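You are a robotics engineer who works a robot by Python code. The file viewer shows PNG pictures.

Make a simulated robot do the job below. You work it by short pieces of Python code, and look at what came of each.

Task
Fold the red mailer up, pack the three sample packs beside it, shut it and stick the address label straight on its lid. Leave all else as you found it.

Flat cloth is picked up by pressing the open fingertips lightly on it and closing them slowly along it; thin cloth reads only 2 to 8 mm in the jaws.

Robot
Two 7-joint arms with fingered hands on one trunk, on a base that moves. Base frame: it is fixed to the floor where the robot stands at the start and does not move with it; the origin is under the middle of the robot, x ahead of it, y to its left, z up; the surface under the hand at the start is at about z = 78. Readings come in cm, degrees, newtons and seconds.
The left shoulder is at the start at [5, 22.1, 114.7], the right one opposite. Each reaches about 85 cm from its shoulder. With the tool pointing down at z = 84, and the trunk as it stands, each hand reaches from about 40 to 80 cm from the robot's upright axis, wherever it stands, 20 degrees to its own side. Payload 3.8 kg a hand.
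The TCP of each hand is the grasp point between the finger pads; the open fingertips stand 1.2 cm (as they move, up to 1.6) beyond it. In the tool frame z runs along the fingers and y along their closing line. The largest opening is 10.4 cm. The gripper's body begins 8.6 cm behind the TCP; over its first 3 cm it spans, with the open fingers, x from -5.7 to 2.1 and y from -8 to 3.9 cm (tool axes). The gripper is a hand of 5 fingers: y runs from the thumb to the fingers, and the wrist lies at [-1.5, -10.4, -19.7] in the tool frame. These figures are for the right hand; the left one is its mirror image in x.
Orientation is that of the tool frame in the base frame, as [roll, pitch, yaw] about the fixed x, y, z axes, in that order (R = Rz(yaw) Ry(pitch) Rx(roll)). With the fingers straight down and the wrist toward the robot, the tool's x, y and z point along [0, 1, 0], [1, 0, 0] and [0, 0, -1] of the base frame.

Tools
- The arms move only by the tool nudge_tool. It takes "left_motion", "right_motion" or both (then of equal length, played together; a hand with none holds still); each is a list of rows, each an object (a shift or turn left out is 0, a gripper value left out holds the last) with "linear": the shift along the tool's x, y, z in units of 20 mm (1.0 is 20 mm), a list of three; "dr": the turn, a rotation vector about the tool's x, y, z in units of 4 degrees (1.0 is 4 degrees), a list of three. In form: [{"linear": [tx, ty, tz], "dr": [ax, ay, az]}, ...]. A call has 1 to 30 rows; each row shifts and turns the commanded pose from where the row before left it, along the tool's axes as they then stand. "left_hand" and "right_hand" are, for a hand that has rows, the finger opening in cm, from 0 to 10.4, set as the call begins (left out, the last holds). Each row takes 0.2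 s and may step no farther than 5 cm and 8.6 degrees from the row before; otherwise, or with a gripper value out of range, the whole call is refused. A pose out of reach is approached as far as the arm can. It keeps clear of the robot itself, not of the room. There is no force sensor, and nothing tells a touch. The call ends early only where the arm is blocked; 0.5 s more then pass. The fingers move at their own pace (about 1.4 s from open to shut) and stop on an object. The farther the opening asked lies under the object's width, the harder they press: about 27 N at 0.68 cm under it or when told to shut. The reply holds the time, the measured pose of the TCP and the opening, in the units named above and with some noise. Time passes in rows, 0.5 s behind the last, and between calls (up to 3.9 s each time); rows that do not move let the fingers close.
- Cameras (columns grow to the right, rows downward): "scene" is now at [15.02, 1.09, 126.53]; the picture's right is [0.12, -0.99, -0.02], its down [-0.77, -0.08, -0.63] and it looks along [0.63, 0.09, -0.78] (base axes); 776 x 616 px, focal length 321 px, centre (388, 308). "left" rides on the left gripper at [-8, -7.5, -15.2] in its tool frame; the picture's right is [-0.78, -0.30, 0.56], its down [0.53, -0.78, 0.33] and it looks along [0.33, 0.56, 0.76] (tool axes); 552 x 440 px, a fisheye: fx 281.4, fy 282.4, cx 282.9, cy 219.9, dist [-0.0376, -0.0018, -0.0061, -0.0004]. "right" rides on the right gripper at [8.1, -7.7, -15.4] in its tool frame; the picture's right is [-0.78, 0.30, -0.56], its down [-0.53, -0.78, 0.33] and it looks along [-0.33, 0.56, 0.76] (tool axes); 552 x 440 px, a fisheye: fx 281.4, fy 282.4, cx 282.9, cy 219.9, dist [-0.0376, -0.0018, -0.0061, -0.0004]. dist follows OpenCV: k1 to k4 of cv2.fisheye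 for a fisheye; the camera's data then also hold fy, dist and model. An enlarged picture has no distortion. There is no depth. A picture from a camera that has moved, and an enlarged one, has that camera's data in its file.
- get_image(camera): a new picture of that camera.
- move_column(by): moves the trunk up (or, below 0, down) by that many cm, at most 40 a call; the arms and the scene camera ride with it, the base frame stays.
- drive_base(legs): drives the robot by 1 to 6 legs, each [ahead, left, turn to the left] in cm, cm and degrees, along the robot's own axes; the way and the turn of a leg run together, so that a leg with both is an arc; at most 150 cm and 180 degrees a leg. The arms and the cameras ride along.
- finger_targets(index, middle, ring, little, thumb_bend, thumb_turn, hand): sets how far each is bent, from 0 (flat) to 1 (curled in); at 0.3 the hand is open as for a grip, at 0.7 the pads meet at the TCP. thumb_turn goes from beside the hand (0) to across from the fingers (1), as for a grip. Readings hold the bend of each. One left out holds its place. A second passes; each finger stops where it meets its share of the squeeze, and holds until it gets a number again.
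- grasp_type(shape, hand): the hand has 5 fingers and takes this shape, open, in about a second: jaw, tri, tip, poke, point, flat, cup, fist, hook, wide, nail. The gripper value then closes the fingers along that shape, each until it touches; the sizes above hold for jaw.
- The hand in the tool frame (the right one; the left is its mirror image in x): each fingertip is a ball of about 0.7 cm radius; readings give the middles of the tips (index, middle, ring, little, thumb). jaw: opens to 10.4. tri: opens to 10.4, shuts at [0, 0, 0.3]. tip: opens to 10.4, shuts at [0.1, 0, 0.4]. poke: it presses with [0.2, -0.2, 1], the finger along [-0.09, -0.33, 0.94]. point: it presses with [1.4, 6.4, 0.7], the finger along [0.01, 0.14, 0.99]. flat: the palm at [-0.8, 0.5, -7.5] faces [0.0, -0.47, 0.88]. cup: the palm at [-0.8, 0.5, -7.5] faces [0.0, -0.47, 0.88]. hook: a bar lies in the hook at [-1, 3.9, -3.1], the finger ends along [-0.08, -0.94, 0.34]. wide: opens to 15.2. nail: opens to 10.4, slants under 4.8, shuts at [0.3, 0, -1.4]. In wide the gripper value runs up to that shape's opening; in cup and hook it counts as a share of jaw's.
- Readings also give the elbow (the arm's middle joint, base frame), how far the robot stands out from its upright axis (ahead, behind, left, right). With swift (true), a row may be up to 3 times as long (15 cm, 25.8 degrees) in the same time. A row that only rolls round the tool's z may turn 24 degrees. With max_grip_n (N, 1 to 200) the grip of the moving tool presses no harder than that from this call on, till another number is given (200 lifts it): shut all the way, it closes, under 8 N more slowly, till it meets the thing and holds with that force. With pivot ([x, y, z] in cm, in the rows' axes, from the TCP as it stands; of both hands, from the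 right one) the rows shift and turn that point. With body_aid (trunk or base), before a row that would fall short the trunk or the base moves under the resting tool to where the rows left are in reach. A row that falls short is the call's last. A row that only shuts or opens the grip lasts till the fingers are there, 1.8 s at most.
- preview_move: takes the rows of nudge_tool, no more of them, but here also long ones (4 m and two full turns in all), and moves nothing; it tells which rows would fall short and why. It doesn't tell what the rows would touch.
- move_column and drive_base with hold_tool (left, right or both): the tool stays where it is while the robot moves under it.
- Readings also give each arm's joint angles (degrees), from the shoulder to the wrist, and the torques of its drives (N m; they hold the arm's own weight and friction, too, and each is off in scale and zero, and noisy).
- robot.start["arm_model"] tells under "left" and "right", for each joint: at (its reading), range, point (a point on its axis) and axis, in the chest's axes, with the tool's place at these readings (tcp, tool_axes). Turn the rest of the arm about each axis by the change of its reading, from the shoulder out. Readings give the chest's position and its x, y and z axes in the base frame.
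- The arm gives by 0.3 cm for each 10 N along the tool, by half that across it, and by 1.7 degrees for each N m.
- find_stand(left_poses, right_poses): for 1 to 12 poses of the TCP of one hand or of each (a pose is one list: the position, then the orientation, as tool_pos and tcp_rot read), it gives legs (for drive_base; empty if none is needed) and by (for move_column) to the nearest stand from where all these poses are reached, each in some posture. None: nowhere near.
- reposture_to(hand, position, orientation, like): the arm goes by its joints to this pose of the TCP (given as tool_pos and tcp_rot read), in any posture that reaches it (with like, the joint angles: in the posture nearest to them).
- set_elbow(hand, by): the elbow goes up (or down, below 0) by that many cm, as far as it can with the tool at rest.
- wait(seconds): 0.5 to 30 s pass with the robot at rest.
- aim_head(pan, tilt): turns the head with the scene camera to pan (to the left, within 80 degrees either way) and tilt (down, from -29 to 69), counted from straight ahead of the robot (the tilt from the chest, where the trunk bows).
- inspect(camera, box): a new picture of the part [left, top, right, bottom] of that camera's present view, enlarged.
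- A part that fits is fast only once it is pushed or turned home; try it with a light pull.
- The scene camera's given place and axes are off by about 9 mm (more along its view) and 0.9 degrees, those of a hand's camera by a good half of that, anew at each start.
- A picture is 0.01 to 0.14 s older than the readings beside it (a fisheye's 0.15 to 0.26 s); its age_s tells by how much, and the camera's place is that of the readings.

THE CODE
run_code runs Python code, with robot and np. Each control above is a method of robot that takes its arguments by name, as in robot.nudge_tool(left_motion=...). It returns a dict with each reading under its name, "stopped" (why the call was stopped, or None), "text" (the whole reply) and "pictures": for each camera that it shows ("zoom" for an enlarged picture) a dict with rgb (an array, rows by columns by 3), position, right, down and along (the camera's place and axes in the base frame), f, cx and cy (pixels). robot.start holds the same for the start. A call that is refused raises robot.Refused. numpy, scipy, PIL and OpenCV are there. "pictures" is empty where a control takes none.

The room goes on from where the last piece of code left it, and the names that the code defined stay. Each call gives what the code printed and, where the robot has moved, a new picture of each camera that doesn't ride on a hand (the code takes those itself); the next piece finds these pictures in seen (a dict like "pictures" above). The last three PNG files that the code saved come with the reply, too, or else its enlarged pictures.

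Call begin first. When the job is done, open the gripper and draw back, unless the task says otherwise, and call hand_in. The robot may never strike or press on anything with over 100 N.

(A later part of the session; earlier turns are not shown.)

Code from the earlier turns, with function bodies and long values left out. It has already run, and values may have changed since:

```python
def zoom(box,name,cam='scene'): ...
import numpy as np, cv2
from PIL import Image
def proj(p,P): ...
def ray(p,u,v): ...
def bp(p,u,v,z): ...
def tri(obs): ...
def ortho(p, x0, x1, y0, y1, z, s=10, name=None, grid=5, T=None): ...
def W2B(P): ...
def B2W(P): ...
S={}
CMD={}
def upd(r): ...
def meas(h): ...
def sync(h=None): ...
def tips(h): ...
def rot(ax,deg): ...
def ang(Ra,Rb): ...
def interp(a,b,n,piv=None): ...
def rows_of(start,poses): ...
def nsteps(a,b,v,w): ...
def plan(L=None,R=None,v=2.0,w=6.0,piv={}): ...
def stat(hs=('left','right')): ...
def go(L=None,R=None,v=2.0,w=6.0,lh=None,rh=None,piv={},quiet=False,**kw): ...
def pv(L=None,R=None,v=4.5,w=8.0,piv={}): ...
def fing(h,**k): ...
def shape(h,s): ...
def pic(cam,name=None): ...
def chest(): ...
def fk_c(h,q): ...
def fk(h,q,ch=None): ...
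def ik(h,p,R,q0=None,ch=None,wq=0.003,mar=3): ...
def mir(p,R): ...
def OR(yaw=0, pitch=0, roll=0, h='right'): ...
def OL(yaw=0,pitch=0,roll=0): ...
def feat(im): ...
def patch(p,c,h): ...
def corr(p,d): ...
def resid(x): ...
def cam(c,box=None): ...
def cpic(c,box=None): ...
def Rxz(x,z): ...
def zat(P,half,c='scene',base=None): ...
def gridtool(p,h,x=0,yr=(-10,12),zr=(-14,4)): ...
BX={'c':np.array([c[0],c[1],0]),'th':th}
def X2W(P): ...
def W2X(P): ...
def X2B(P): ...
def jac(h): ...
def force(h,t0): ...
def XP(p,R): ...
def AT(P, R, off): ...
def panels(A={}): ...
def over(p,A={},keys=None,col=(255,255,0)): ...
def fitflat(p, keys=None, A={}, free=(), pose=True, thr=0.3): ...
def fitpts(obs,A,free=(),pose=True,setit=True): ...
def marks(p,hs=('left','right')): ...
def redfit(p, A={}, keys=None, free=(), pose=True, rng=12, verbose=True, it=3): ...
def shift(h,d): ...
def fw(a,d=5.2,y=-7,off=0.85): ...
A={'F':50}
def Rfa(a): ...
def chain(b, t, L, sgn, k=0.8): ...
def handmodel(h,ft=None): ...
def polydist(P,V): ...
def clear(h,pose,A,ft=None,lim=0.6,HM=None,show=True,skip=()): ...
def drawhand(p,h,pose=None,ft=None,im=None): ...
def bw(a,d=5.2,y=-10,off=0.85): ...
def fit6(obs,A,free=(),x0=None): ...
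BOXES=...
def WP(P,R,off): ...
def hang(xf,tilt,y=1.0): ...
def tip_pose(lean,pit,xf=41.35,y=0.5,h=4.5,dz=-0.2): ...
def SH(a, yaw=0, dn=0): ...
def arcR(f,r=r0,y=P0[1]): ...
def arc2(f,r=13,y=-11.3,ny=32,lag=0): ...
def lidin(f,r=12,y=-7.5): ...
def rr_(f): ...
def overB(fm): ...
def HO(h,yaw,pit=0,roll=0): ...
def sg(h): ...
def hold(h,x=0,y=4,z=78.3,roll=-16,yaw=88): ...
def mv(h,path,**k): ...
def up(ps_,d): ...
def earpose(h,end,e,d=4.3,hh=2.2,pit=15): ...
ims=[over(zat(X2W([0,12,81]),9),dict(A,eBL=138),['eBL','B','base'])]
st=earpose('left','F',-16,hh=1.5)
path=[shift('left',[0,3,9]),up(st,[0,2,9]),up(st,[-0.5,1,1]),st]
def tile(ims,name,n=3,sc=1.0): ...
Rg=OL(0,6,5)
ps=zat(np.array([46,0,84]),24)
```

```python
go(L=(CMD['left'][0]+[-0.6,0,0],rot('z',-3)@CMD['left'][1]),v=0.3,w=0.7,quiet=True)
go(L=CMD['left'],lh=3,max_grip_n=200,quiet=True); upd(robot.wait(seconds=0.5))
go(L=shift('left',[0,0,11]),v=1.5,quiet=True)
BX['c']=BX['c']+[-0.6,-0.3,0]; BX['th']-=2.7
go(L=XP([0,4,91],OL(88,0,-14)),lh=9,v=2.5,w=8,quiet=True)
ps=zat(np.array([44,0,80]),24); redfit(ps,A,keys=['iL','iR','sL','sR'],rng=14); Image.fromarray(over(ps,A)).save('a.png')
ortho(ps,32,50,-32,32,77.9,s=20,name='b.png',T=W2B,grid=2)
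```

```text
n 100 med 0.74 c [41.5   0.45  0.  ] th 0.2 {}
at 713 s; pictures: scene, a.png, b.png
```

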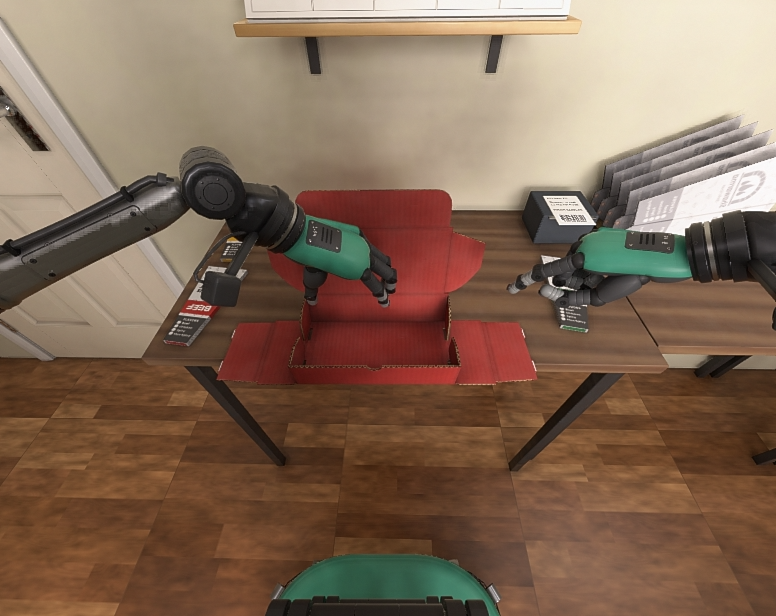

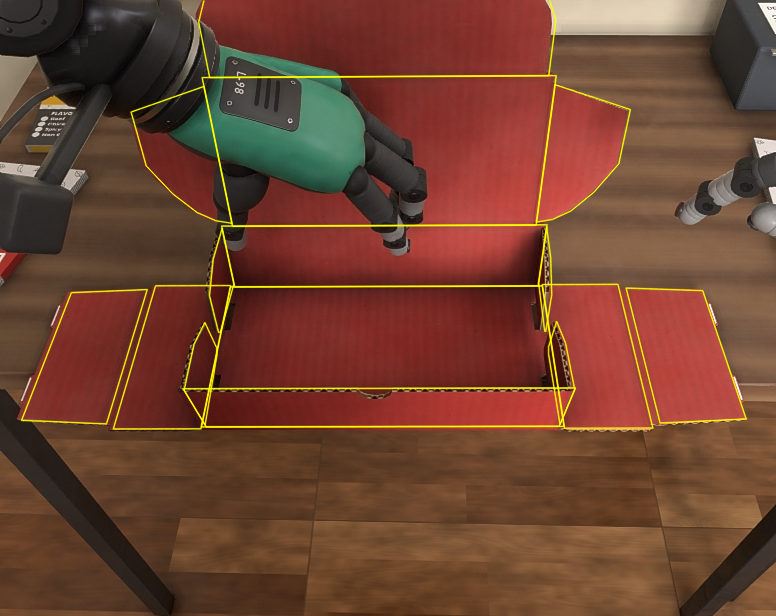

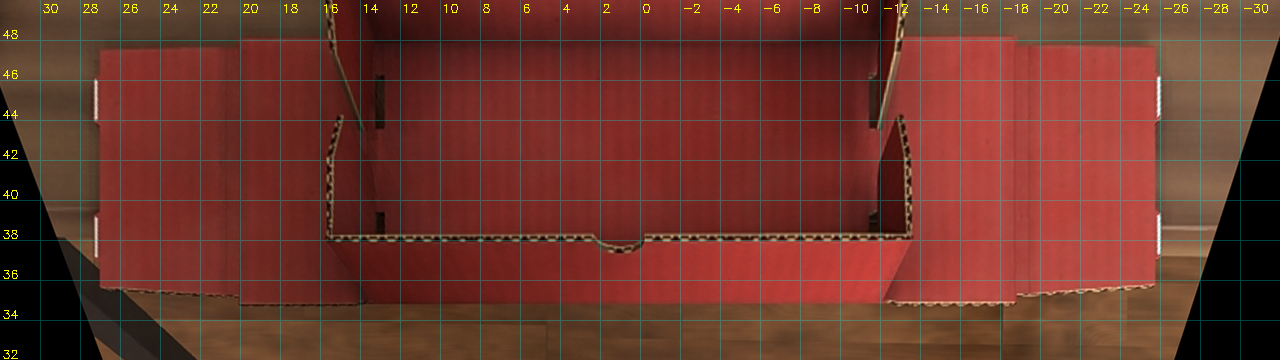

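```python
BX['c']=np.array([41.5,0.55,0])
def sidept(h,s_,i_,d,off=0.85,x=0):
    # ball centre on the outer face of the inner wall, d from the spine; s_ = outer wall angle, i_ = bend at the spine
    a=np.radians([s_,s_+i_/2,s_+i_]); r=13+6.3*np.cos(a[0])+0.6*np.cos(a[1])+d*np.cos(a[2])+off*np.sin(a[2]); z=6.3*np.sin(a[0])+0.6*np.sin(a[1])+d*np.sin(a[2])-off*np.cos(a[2])
    return np.array([x,sg(h)*r,78+z])
RODS=[(0,0),(8,7),(16,14),(25,21),(35,22),(45,24),(55,26),(65,28),(75,30),(85,32),(90,38),(91,50),(91,62),(91,74),(91,86)]
def rod(h,s_,i_):
    return AT(sidept(h,s_,i_,3.8,0.9,np.interp(s_,[0,20],[-4.5,-4.0])),HO(h,15,np.interp(s_+i_,[0,120,180],[62,55,45])),np.array(S[h+'_fingertips'][0]))
hold('left',x=0.3,y=4.5,roll=-12,z=78.3)
for s_,i_ in RODS[::2]:
    ps_=rod('right',s_,i_); q,e,_=ik('right',*ps_,q0=[0,30,-20,110,0,-30,30]); print(s_,i_,'%.1f'%e,q.round(),clear('right',ps_,dict(A,sR=s_,iR=i_),show=False))
st=rod('right',0,0); path=[WP([38,-27,90],OR(35,30),S['right_fingertips'][0]),up(st,[-5,0,5]),up(st,[-4.5,0,-0.6]),up(st,[0,0,-0.6])]
pv(R=path+[rod('right',*k) for k in RODS])
```

```text
{'table': ('index3', 0.2)}
hold [-1.67 -0.66 14.6 ]
0 0 0.0 [-26.  22.  -0.  97.   1.  39.  17.] {'iR': ('index2', -0.7)}
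16 14 0.0 [-30.  23.   3. 108.   0.  30.  19.] {'iR': ('index2', -0.5)}
35 22 0.0 [-33.  22.   4. 118.  -2.  21.  21.] {'iR': ('index2', -0.1)}
55 26 0.0 [-35.  20.   2. 126.  -4.  14.  20.] {'iR': ('index3', 0.1)}
75 30 0.0 [-34.  16.  -3. 131.  -8.   7.  18.] {'iR': ('index3', 0.1)}
90 38 0.0 [-33.  13.  -8. 132. -12.   2.  16.] {'iR': ('index3', 0.1)}
91 62 0.0 [-33.  12. -11. 133. -16.  -4.  18.] {'iR': ('index3', 0.1)}
91 86 0.0 [-32.  13. -13. 134. -19.  -9.  20.] {'F': ('middle1', 0.5), 'iR': ('index3', 0.1)}
every row is in reach
at 716 s; pictures: scene
```

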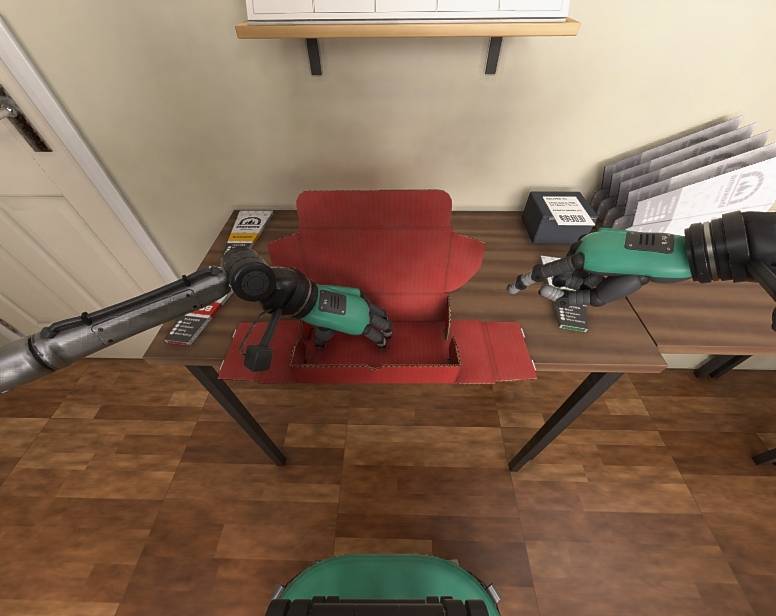

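```python
path=[WP([38,-27,90],OR(35,30),S['right_fingertips'][0]),up(st,[-5,0,5]),up(st,[-4.5,0,-1.2])]
go(R=path,v=2,w=7,quiet=True); go(R=up(st,[0,0,-1.2]),v=0.8)
ims=[zat(X2W([-4,-20,79]),9,'right')]
for ks in [RODS[0:5],RODS[5:9],RODS[9:12]]:
    go(R=[rod('right',*k) for k in ks],v=0.7,w=3,quiet=True); stat(['right'])
    ims.append(over(zat(X2W([0,-15,83]),11),dict(A,sR=ks[-1][0],iR=ks[-1][1]),['sR','iR','base']))
tile(ims,'a.png',2,0.9)
```

```text
right p [ 34.64 -25.12  70.41] err [0.02 0.1  0.05] angerr 0.2 gap 0.0 q [-21.1, -0.3, 17.0, 93.6, 140.5, -47.4, -136.9]
right p [ 34.87 -22.94  79.42] err [0.06 0.06 0.04] angerr 0.4 gap 9.59 q [-31.0, 4.9, 11.5, 118.1, 135.8, -28.0, -125.4]
right p [ 34.57 -16.17  83.28] err [ 0.    0.08 -0.02] angerr 0.4 gap 9.59 q [-34.3, 8.2, -0.4, 130.2, 129.8, -11.3, -124.1]
right p [ 34.15 -12.09  83.23] err [-0.03 -0.07  0.11] angerr 0.5 gap 0.0 q [-33.0, 12.9, -10.2, 133.0, 125.5, 1.5, -122.8]
at 731 s; pictures: scene, a.png
```

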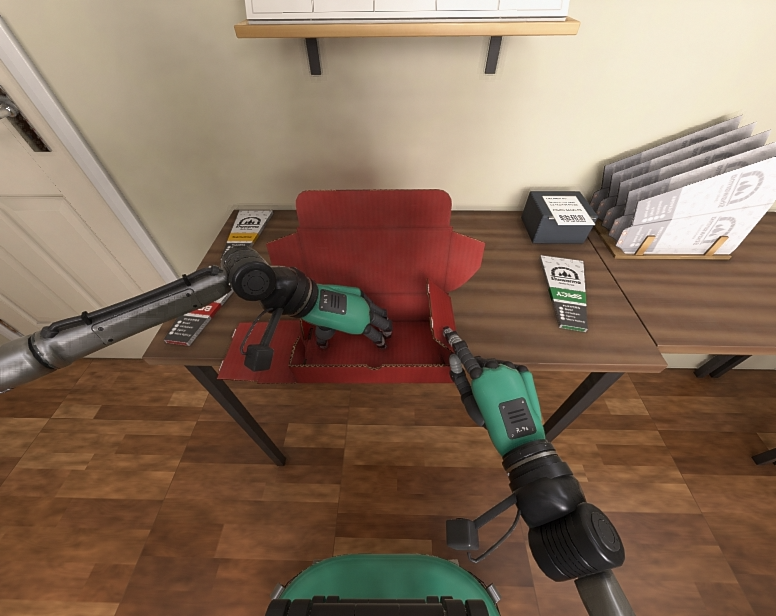

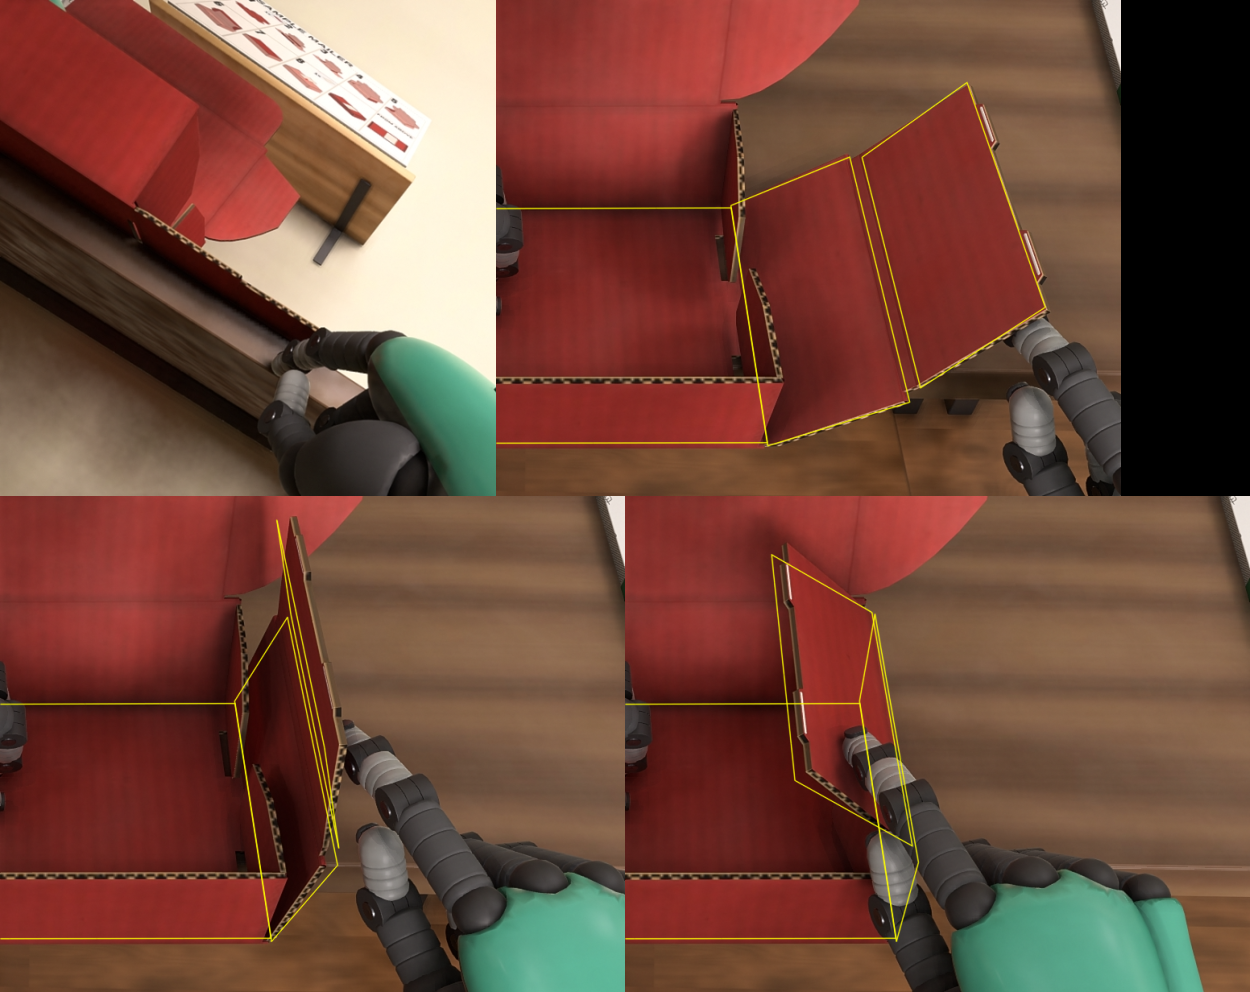

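```python
go(R=[rod('right',*k) for k in RODS[12:]],v=0.6,w=3); print(W2X(tips('right')[0]))
B_=dict(A,sR=91,iR=86)
ims=[over(zat(X2W([0,-12,83]),9),B_,['sR','iR','base']),over(zat(X2W([-3,-11,83]),8,'right'),B_,['sR','iR']),over(zat(X2W([0,-11,83]),9,'left'),B_,['sR','iR'])]
tile(ims,'a.png',3)
```

```text
right p [ 33.7  -10.45  81.58] err [0.1  0.1  0.16] angerr 0.5 gap 9.62 q [-29.3, 22.0, -17.1, 133.7, 129.4, 14.5, -123.0]
[-4.05 -8.48 86.09]
at 733 s; pictures: scene, a.png
```

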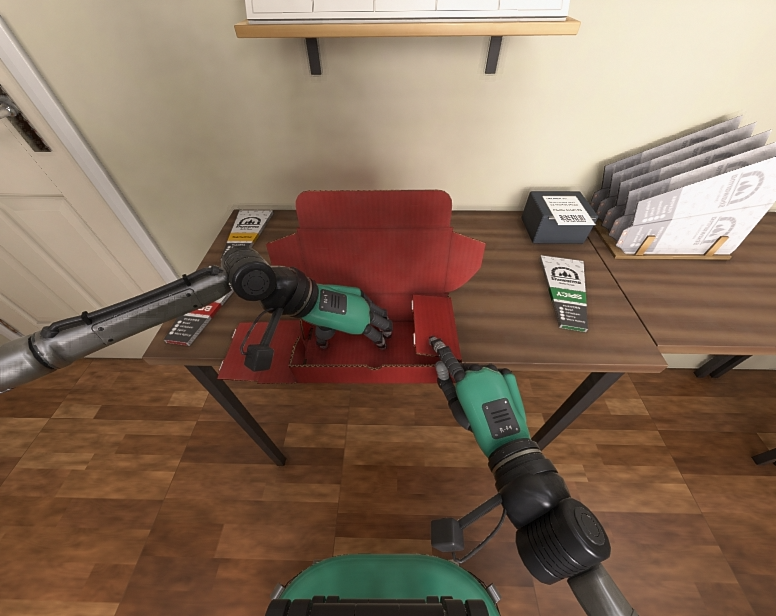

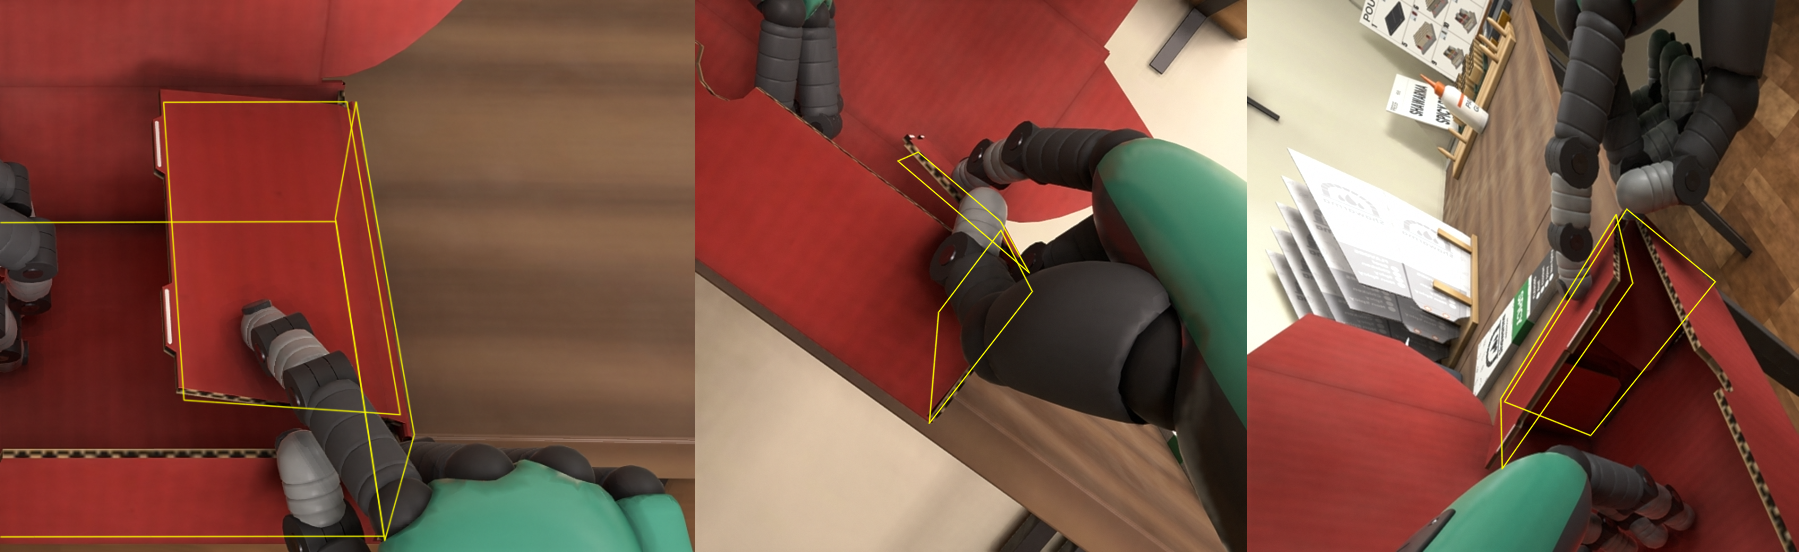

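```python
go(R=[rod('right',*k) for k in [(91,62),(90,38),(75,30),(60,26),(48,22)]],v=1.2,w=5,quiet=True)
go(R=shift('right',[-1,-3,2]),v=1.5,quiet=True)
shape('right','jaw'); go(R=CMD['right'],rh=5.4,quiet=True); upd(robot.wait(seconds=2)); print(S['right_fingertips'])
A.update(sR=58,iR=30)
a=zat(X2W([0,-15,83]),10); b=zat(X2W([-3,-15,83]),9,'right')
tile([over(a,A,['sR','iR','base','eFR','eBR']),over(b,A,['sR','iR'])],'a.png')
```

```text
[[0.61, 3.43, 0.41], [-1.09, 3.37, 0.42], [-2.71, 3.52, 0.02], [-4.19, 3.76, -1.19], [0.06, -3.48, 0.23]]
at 742 s; pictures: scene, a.png
```

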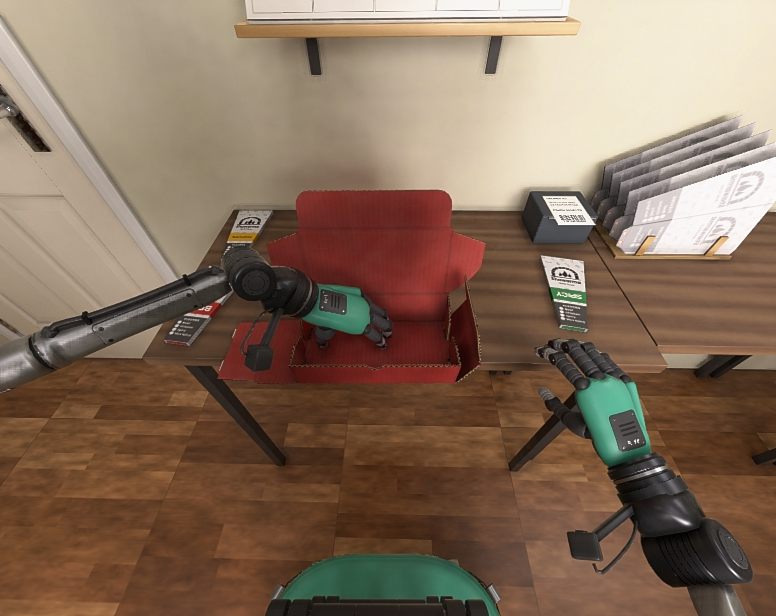

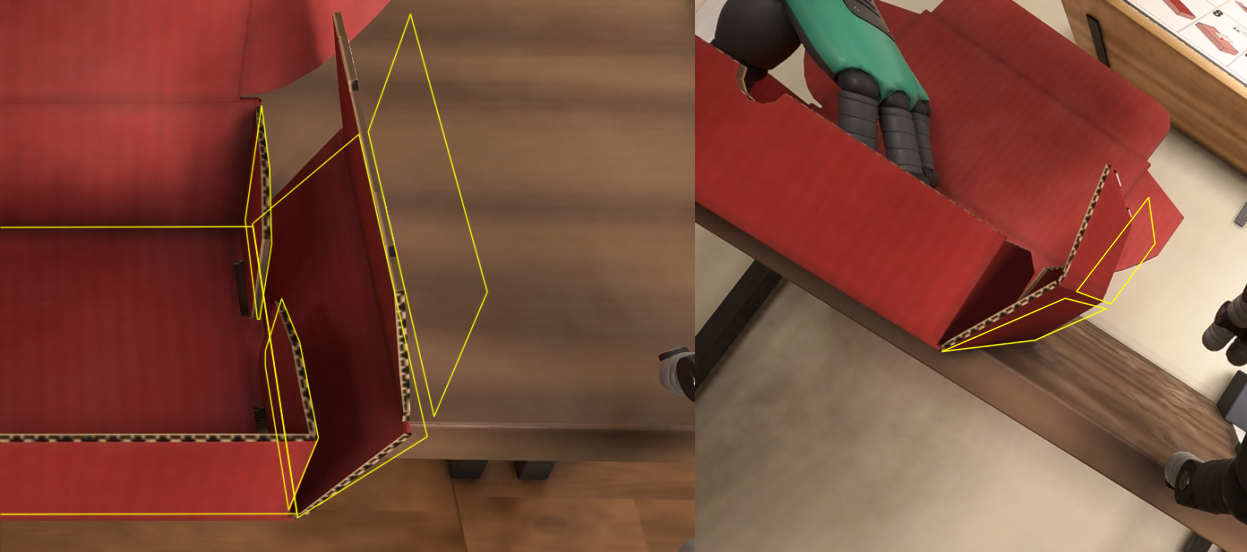

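```python
A.update(sR=65,iR=40)
def jawtips(g): 
    y=g/2+0.75; return np.array([[0.61,y,0.41],[-1.09,y,0.42],[-2.71,y+0.1,0.02],[-4.19,y+0.3,-1.19],[0.06,-y,0.23]])
def rollpose(h,s_,i_,hT=None,pit=None,d=4.6,off=0.85,x=-1.0,gap=5.4,yT=13.85):
    F=sidept(h,s_,i_,d,off,x)
    if hT is not None:
        T=np.array([x,sg(h)*yT,78+hT]); D=F-T; pit=np.degrees(np.arctan2(D[2],abs(D[1]))); gap=np.linalg.norm(D)-1.5
    return AT(F,HO(h,90,pit),[0,gap/2+0.75,0.4]),gap,pit
ST=[dict(s_=65,i_=40,pit=55,off=2.5),dict(s_=72,i_=48,pit=53),dict(s_=80,i_=56,pit=49),dict(s_=87,i_=63,pit=45),dict(s_=91,i_=70,hT=4.6),dict(s_=91,i_=90,hT=4.2),dict(s_=91,i_=108,hT=3.8),dict(s_=91,i_=122,hT=3.6),dict(s_=91,i_=135,hT=3.3),dict(s_=91,i_=146,hT=2.9),dict(s_=91,i_=156,hT=2.6),dict(s_=91,i_=164,hT=2.3),dict(s_=91,i_=172,hT=2.1),dict(s_=90,i_=180,hT=2.0)]
for k in ST:
    ps_,g,pit=rollpose('right',**k); print(k['s_'],k['i_'],'gap %.1f pit %.0f'%(g,pit),W2X(ps_[0]).round(1),clear('right',ps_,dict(A,sR=k['s_'],iR=k['i_']),jawtips(g),show=False,lim=0.4))
p0_=rollpose('right',**ST[0])[0]
path=[([38,-29,88],OR(50,35)),up(p0_,[0,-4,1]),p0_]
pv(R=path+[rollpose('right',**k)[0] for k in ST[1::3]])
```

```text
65 40 gap 5.4 pit 55 [ -1.  -19.2  86.8] {}
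72 48 gap 5.4 pit 53 [ -1.  -15.7  86.5] {'iR': ('middle3', -0.0)}
80 56 gap 5.4 pit 49 [ -1.  -13.8  86.2] {'iR': ('middle3', -0.0)}
87 63 gap 5.4 pit 45 [ -1.  -12.2  85.7] {'sR': ('thumb3', 0.3), 'iR': ('middle3', -0.0)}
91 70 gap 5.5 pit 40 [ -1.  -11.4  85.2] {'sR': ('thumb3', 0.1), 'iR': ('middle3', -0.0)}
91 90 gap 5.3 pit 29 [ -1.  -11.   84.2] {'sR': ('thumb3', 0.1), 'iR': ('middle3', -0.0)}
91 108 gap 4.9 pit 19 [ -1.  -10.9  83.3] {'sR': ('thumb3', 0.1), 'iR': ('middle3', -0.0)}
91 122 gap 4.4 pit 12 [ -1.  -11.   82.6] {'sR': ('thumb3', 0.0), 'iR': ('middle3', -0.0)}
91 135 gap 3.8 pit 5 [ -1.  -11.2  81.9] {'sR': ('thumb3', 0.0), 'iR': ('middle3', -0.0)}
91 146 gap 3.3 pit 2 [ -1.  -11.5  81.4] {'sR': ('thumb3', 0.0), 'iR': ('middle3', -0.0)}
91 156 gap 2.6 pit -1 [ -1.  -11.8  81. ] {'sR': ('thumb3', -0.0), 'iR': ('middle3', 0.0)}
91 164 gap 2.1 pit -2 [ -1.  -12.   80.6] {'sR': ('thumb3', -0.0), 'iR': ('middle3', 0.0)}
91 172 gap 1.5 pit -4 [ -1.  -12.3  80.4] {'sR': ('thumb3', -0.0), 'iR': ('middle3', 0.0)}
90 180 gap 0.8 pit -7 [ -1.  -12.6  80.2] {'eFR': ('index3', 0.1), 'eBR': ('middle3', 0.1), 'sR': ('thumb3', -0.1), 'iR': ('middle3', 0.0)}
every row is in reach
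at 742 s; pictures: scene
```

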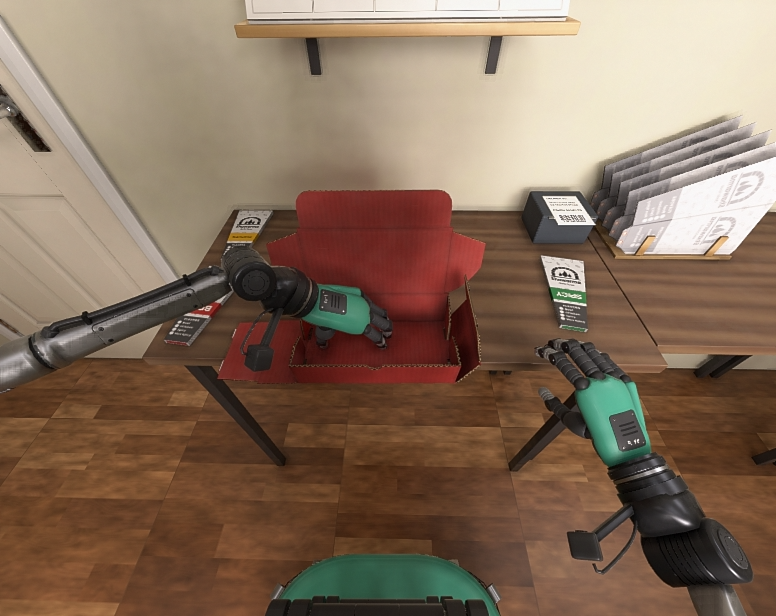

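```python
import inspect as _ins
print(ST); print(RODS); print(A); print(BX); print(BOXES)
for k in ST:
    ps_,g,pit=rollpose('right',**k); print(k,np.round(W2X(ps_[0]),2),round(g,2),round(pit,1))
p=cpic('scene'); Image.fromarray(p['rgb']).save('a.png')
z=zat(X2W(np.array([0,-8,3.])),75,'scene') if False else None
```

```text
[{'s_': 65, 'i_': 40, 'pit': 55, 'off': 2.5}, {'s_': 72, 'i_': 48, 'pit': 53}, {'s_': 80, 'i_': 56, 'pit': 49}, {'s_': 87, 'i_': 63, 'pit': 45}, {'s_': 91, 'i_': 70, 'hT': 4.6}, {'s_': 91, 'i_': 90, 'hT': 4.2}, {'s_': 91, 'i_': 108, 'hT': 3.8}, {'s_': 91, 'i_': 122, 'hT': 3.6}, {'s_': 91, 'i_': 135, 'hT': 3.3}, {'s_': 91, 'i_': 146, 'hT': 2.9}, {'s_': 91, 'i_': 156, 'hT': 2.6}, {'s_': 91, 'i_': 164, 'hT': 2.3}, {'s_': 91, 'i_': 172, 'hT': 2.1}, {'s_': 90, 'i_': 180, 'hT': 2.0}]
[(0, 0), (8, 7), (16, 14), (25, 21), (35, 22), (45, 24), (55, 26), (65, 28), (75, 30), (85, 32), (90, 38), (91, 50), (91, 62), (91, 74), (91, 86)]
{'F': 84, 'B': 81, 'lid': 0.4, 'eBR': 93, 'eFR': 92, 'eBL': 90, 'eFL': 90, 'sR': 65, 'iR': 40}
{'c': array([41.5 ,  0.55,  0.  ]), 'th': np.float64(0.20064340863720764)}
{'disp': ([71.4, -47.6, 77], [85, -35.2, 85.8]), 'label': ([67.3, -45, 85.3], [80, -36.9, 86.2]), 'spicy': ([45, -44, 77], [67, -33, 79.2]), 'beef': ([42, 29, 77], [63, 39, 79.2]), 'chick': ([64, 29.5, 77], [86, 39.5, 79.2]), 'wall': ([85.5, -100, 0], [99, 100, 200])}
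{'s_': 65, 'i_': 40, 'pit': 55, 'off': 2.5} [ -1.   -19.25  86.8 ] 5.4 55
{'s_': 72, 'i_': 48, 'pit': 53} [ -1.   -15.72  86.48] 5.4 53
{'s_': 80, 'i_': 56, 'pit': 49} [ -1.   -13.76  86.24] 5.4 49
{'s_': 87, 'i_': 63, 'pit': 45} [ -1.   -12.21  85.7 ] 5.4 45
{'s_': 91, 'i_': 70, 'hT': 4.6} [ -1.   -11.41  85.15] 5.51 39.8
{'s_': 91, 'i_': 90, 'hT': 4.2} [ -1.   -11.04  84.19] 5.35 28.7
{'s_': 91, 'i_': 108, 'hT': 3.8} [ -1.   -10.94  83.25] 4.95 19.5
{'s_': 91, 'i_': 122, 'hT': 3.6} [ -1.   -11.02  82.59] 4.43 11.6
{'s_': 91, 'i_': 135, 'hT': 3.3} [ -1.   -11.22  81.95] 3.85 5.4
{'s_': 91, 'i_': 146, 'hT': 2.9} [ -1.   -11.49  81.38] 3.26 2.0
{'s_': 91, 'i_': 156, 'hT': 2.6} [ -1.   -11.78  80.96] 2.63 -1.2
{'s_': 91, 'i_': 164, 'hT': 2.3} [ -1.   -12.05  80.62] 2.07 -2.4
{'s_': 91, 'i_': 172, 'hT': 2.1} [ -1.   -12.34  80.38] 1.47 -4.5
{'s_': 90, 'i_': 180, 'hT': 2.0} [ -1.   -12.65  80.25] 0.82 -7.4
at 742 s; pictures: a.png
```

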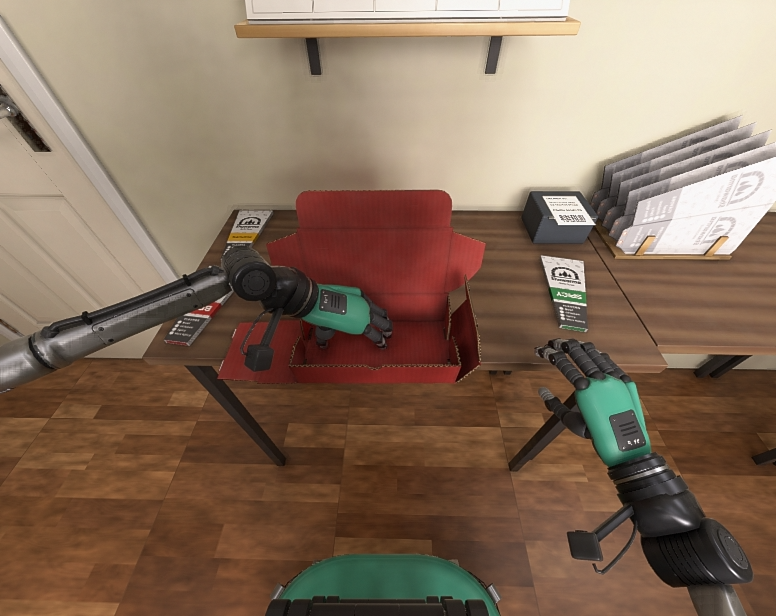

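```python
stat()
print([(np.round(a,1)) for a,b in path])
go(R=path,v=2.0,w=6,max_grip_n=200)
print(np.round(W2X(tips('right')),1))
z=zat(X2W(np.array([0,-10,83.])),90,'scene')
Image.fromarray(over(z,A,['sR','iR','F','B','eFR','eBR'])).save('a.png')
p=cpic('left'); Image.fromarray(p['rgb']).save('b.png')
p=cpic('right'); Image.fromarray(p['rgb']).save('c.png')
```

```text
left p [41.84  4.79 79.38] err [ 0.06 -0.26  1.08] angerr 1.1 gap 9.0 q [62.1, 44.5, -70.1, 103.3, 78.2, -51.6, -42.8]
right p [ 33.87 -24.38  83.06] err [ 0.09 -0.01 -0.09] angerr 0.3 gap 5.41 q [-35.7, 9.2, 14.1, 126.4, 134.7, -23.6, -118.3]
[array([ 38, -29,  88]), array([ 40.6, -22.7,  87.8]), array([ 40.6, -18.7,  86.8])]
right p [ 40.54 -18.8   86.78] err [-0.03 -0.1  -0.02] angerr 0.4 gap 5.41 q [30.4, 42.3, -20.7, 74.2, 138.0, -86.6, -94.3]
[[ -1.7 -17.   89.3]
 [  0.  -17.1  89.3]
 [  1.7 -17.3  89.7]
 [  3.1 -18.1  90.6]
 [ -1.1 -21.2  83.8]]
at 746 s; pictures: scene, a.png, b.png, c.png
```

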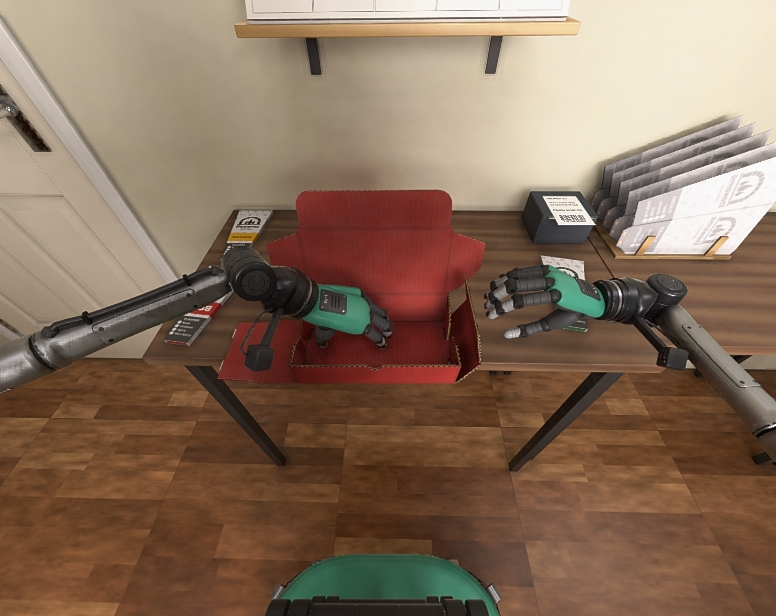

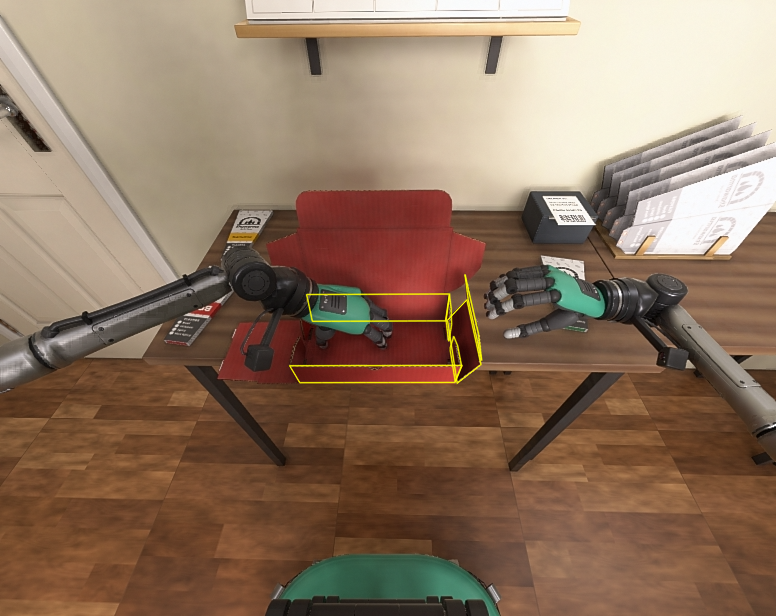

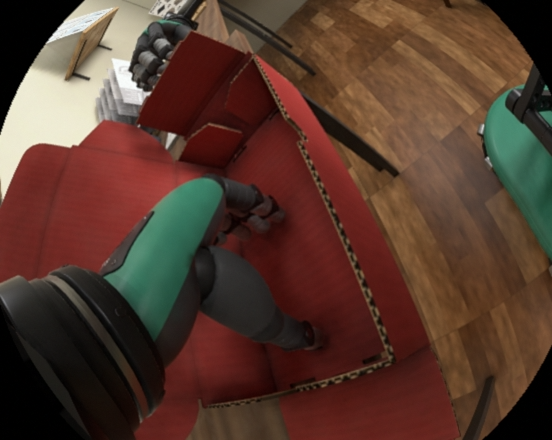

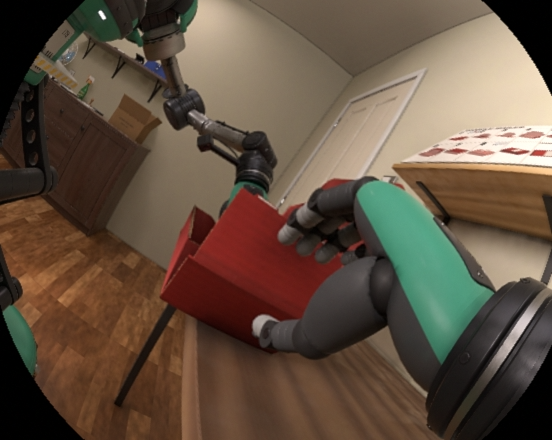

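```python
t0={h:np.array(S[h+'_joint torques']) if h+'_joint torques' in S else None for h in ('left','right')}
print([k for k in S])
def views(P=(0,-10,82.),half=11,Ax=None,keys=None,cams=('scene','left','right'),name='a.png'):
    ims=[]
    for c in cams:
        try:
            z=zat(X2W(np.array(P,float)),half,c)
        except Exception as e:
            z=cpic(c)
        ims.append(over(z,Ax,keys) if Ax else z['rgb'])
    tile(ims,name,n=len(ims) if len(ims)<3 else 3)
for k in ST[1:5]:
    ps_,g,pit=rollpose('right',**k)
    go(R=ps_,v=1.0,w=4,max_grip_n=10)
print(np.round(W2X(tips('right')),1))
views()
```

```text
['stopped', 'time', 'left_tool_pos', 'left_tcp_rot', 'left_finger_gap', 'left_shape', 'left_bend', 'left_fingertips', 'left_joint angles', 'left_joint torques', 'left_elbow', 'right_tool_pos', 'right_tcp_rot', 'right_finger_gap', 'right_shape', 'right_bend', 'right_fingertips', 'right_joint angles', 'right_joint torques', 'right_elbow', 'trunk travel left (down, up)', 'robot x, y, heading', 'stands out', 'chest position', 'chest axes', 'head pan, tilt', "right joints allow a turn about the tool's z of", "left joints allow a turn about the tool's z of", 'right hand out of reach, approached as far as the arm can', 'left hand out of reach, approached as far as the arm can']
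right p [ 40.55 -15.22  86.6 ] err [-0.01 -0.05  0.12] angerr 0.1 gap 5.42 q [29.8, 40.7, -22.1, 79.3, 134.5, -80.9, -91.8]
right p [ 40.45 -13.3   86.32] err [-0.1  -0.09  0.08] angerr 0.6 gap 5.41 q [30.4, 40.7, -23.7, 82.9, 130.8, -77.3, -89.3]
right p [ 40.26 -11.73  85.7 ] err [-0.28 -0.07  0.  ] angerr 0.4 gap 5.39 q [32.0, 41.6, -27.2, 85.5, 127.9, -73.8, -86.9]
right p [ 40.42 -10.92  85.3 ] err [-0.12 -0.06  0.15] angerr 0.6 gap 5.38 q [33.4, 42.8, -29.4, 88.8, 123.1, -70.7, -82.9]
[[ -1.7  -8.6  87.2]
 [ -0.   -8.6  87.1]
 [  1.6  -8.8  87.6]
 [  3.1  -9.4  88.7]
 [ -1.2 -14.   82.9]]
at 750 s; pictures: scene, a.png
```

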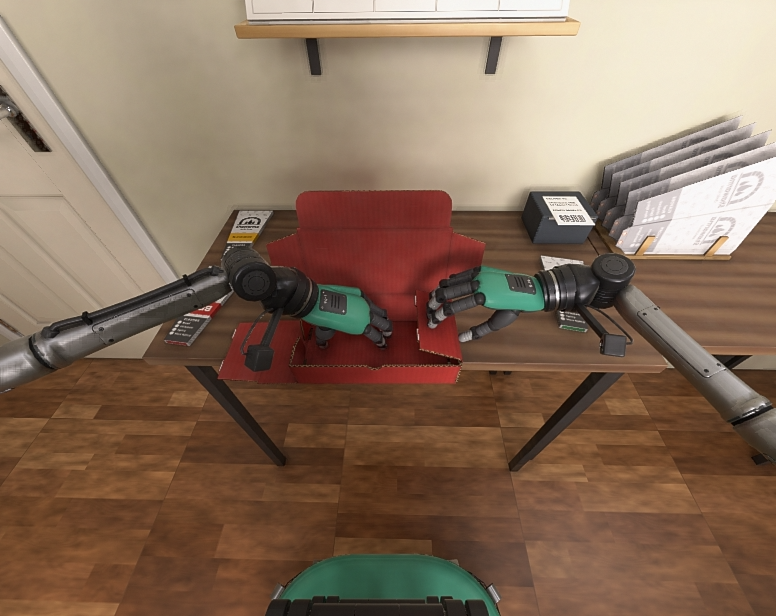

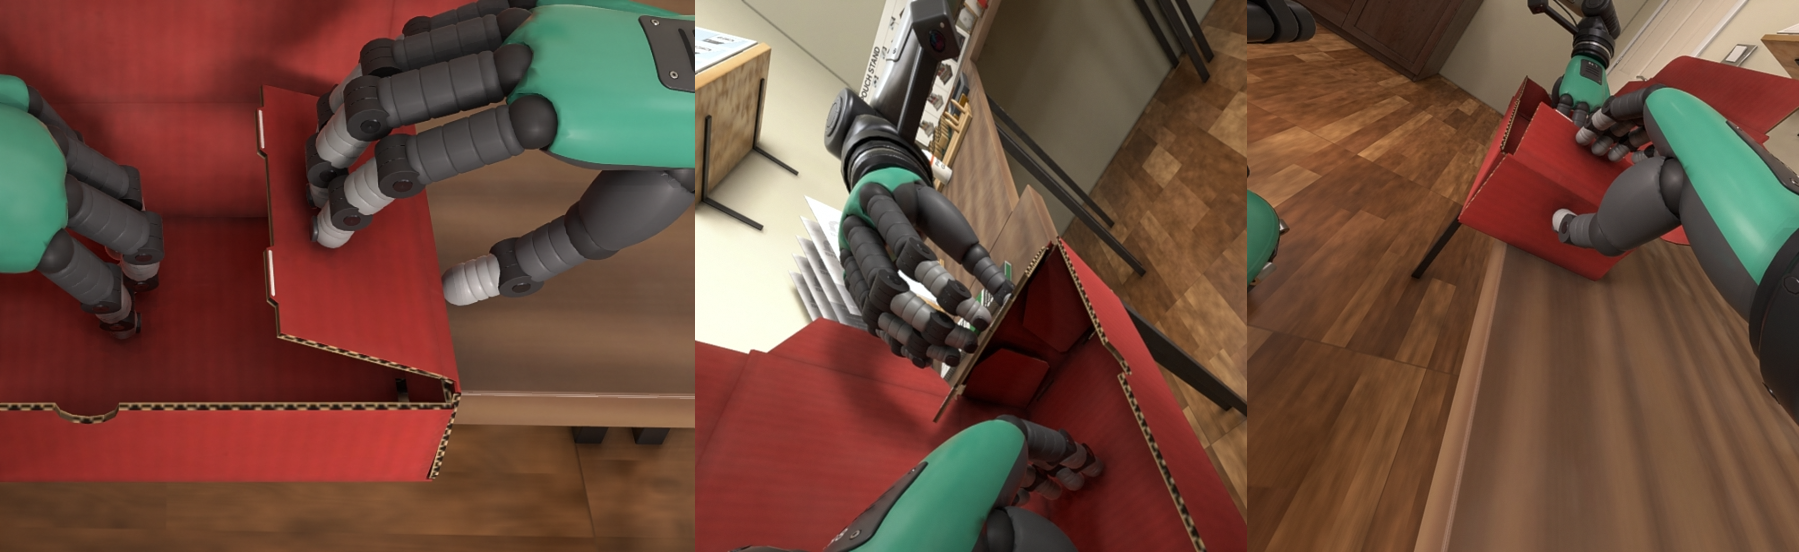

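```python
for k in ST[5:8]:
    ps_,g,pit=rollpose('right',**k)
    kw={}
    if abs(g-S['right_finger_gap'])>0.3: kw['rh']=float(g)
    go(R=ps_,v=1.0,w=4,**kw)
print(np.round(W2X(tips('right')),1))
views()
```

```text
right p [ 40.51 -10.58  84.34] err [-0.03 -0.09  0.15] angerr 0.6 gap 5.43 q [37.9, 44.7, -34.4, 92.7, 113.6, -68.6, -74.6]
right p [ 40.51 -10.53  83.29] err [-0.03 -0.13  0.04] angerr 0.6 gap 5.02 q [42.0, 45.5, -39.0, 95.7, 104.7, -68.3, -66.9]
right p [ 40.54 -10.59  82.66] err [ 0.   -0.11  0.07] angerr 0.6 gap 4.47 q [46.6, 45.7, -44.1, 97.1, 98.1, -69.1, -60.7]
[[ -1.5  -8.2  82.9]
 [  0.1  -8.   82.9]
 [  1.7  -8.3  83.3]
 [  3.3  -8.4  84.5]
 [ -0.9 -14.   81.7]]
at 753 s; pictures: scene, a.png
```

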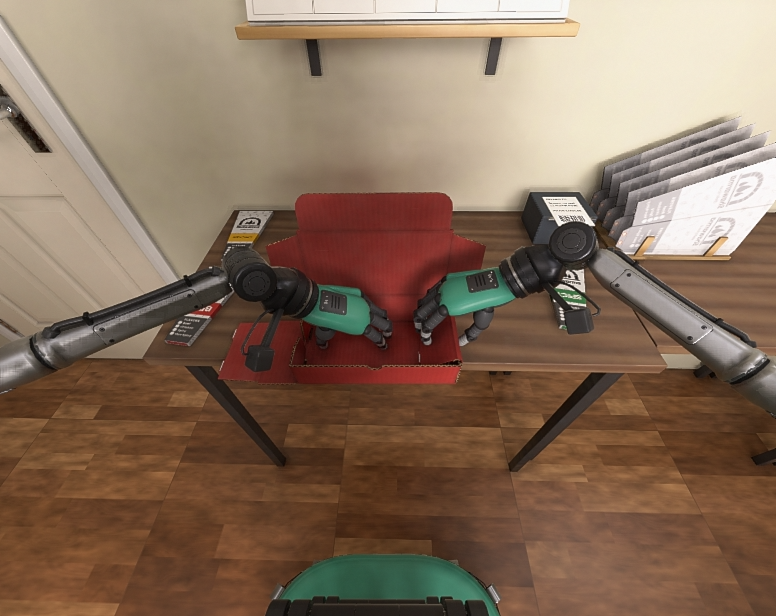

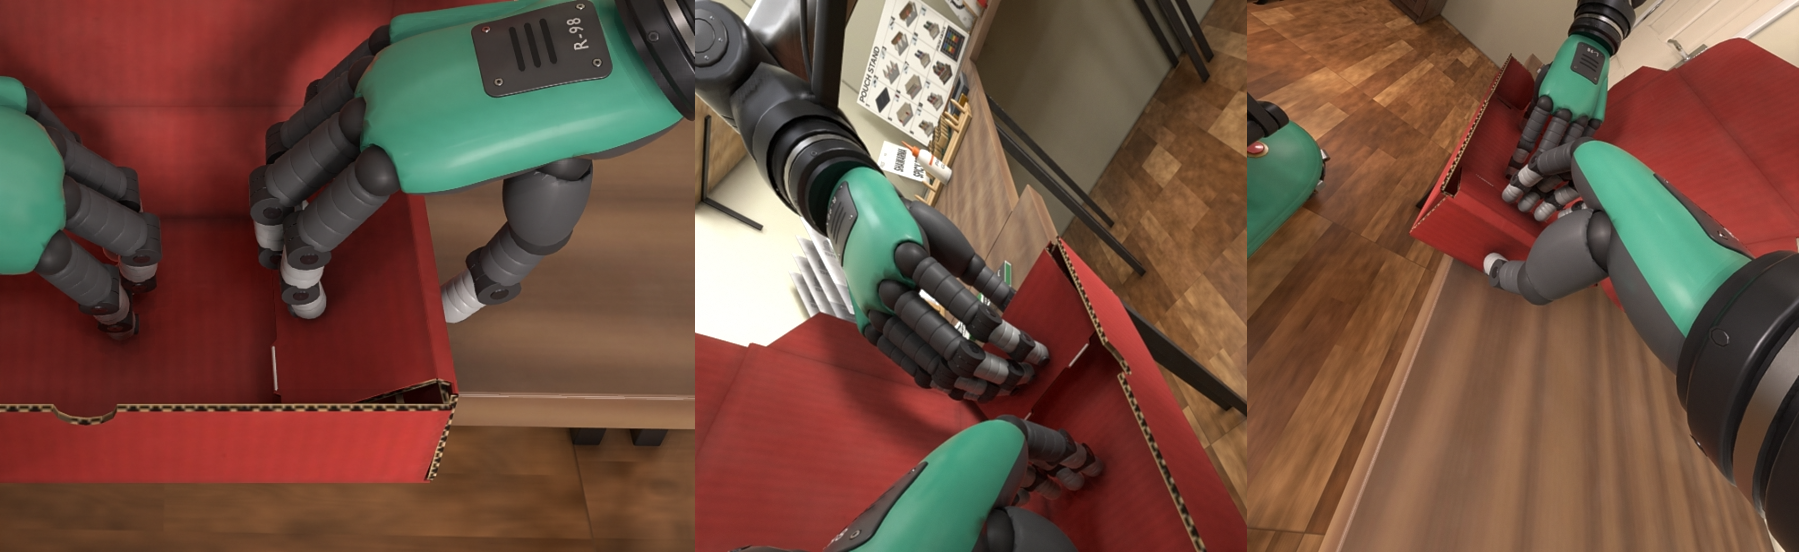

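```python
for k in ST[8:11]:
    ps_,g,pit=rollpose('right',**k)
    kw={}
    if abs(g-S['right_finger_gap'])>0.3: kw['rh']=float(g)
    go(R=ps_,v=0.5,w=3,**kw)
    print(np.round(W2X(tips('right')),1).tolist())
views(P=(0,-11,81))
```

```text
right p [ 40.65 -10.74  82.05] err [ 0.11 -0.06  0.1 ] angerr 0.4 gap 3.72 q [49.7, 45.0, -47.2, 98.0, 92.2, -71.2, -55.7]
[[-1.5, -8.8, 82.0], [0.2, -8.7, 81.9], [1.8, -9.0, 82.3], [3.3, -9.1, 83.4], [-0.9, -13.5, 81.7]]
right p [ 40.61 -10.91  81.86] err [0.07 0.03 0.48] angerr 0.6 gap 3.32 q [51.0, 44.6, -48.7, 98.3, 89.5, -72.4, -53.6]
[[-1.5, -9.1, 81.7], [0.2, -9.1, 81.6], [1.8, -9.2, 82.0], [3.4, -9.4, 83.2], [-1.0, -13.6, 81.6]]
right p [ 40.52 -10.99  81.56] err [-0.02  0.24  0.6 ] angerr 1.0 gap 3.27 q [52.1, 44.0, -50.1, 98.5, 87.0, -73.4, -51.8]
[[-1.6, -9.2, 81.3], [0.1, -9.1, 81.1], [1.7, -9.2, 81.6], [3.3, -9.4, 82.8], [-1.1, -13.7, 81.4]]
at 755 s; pictures: scene, a.png
```

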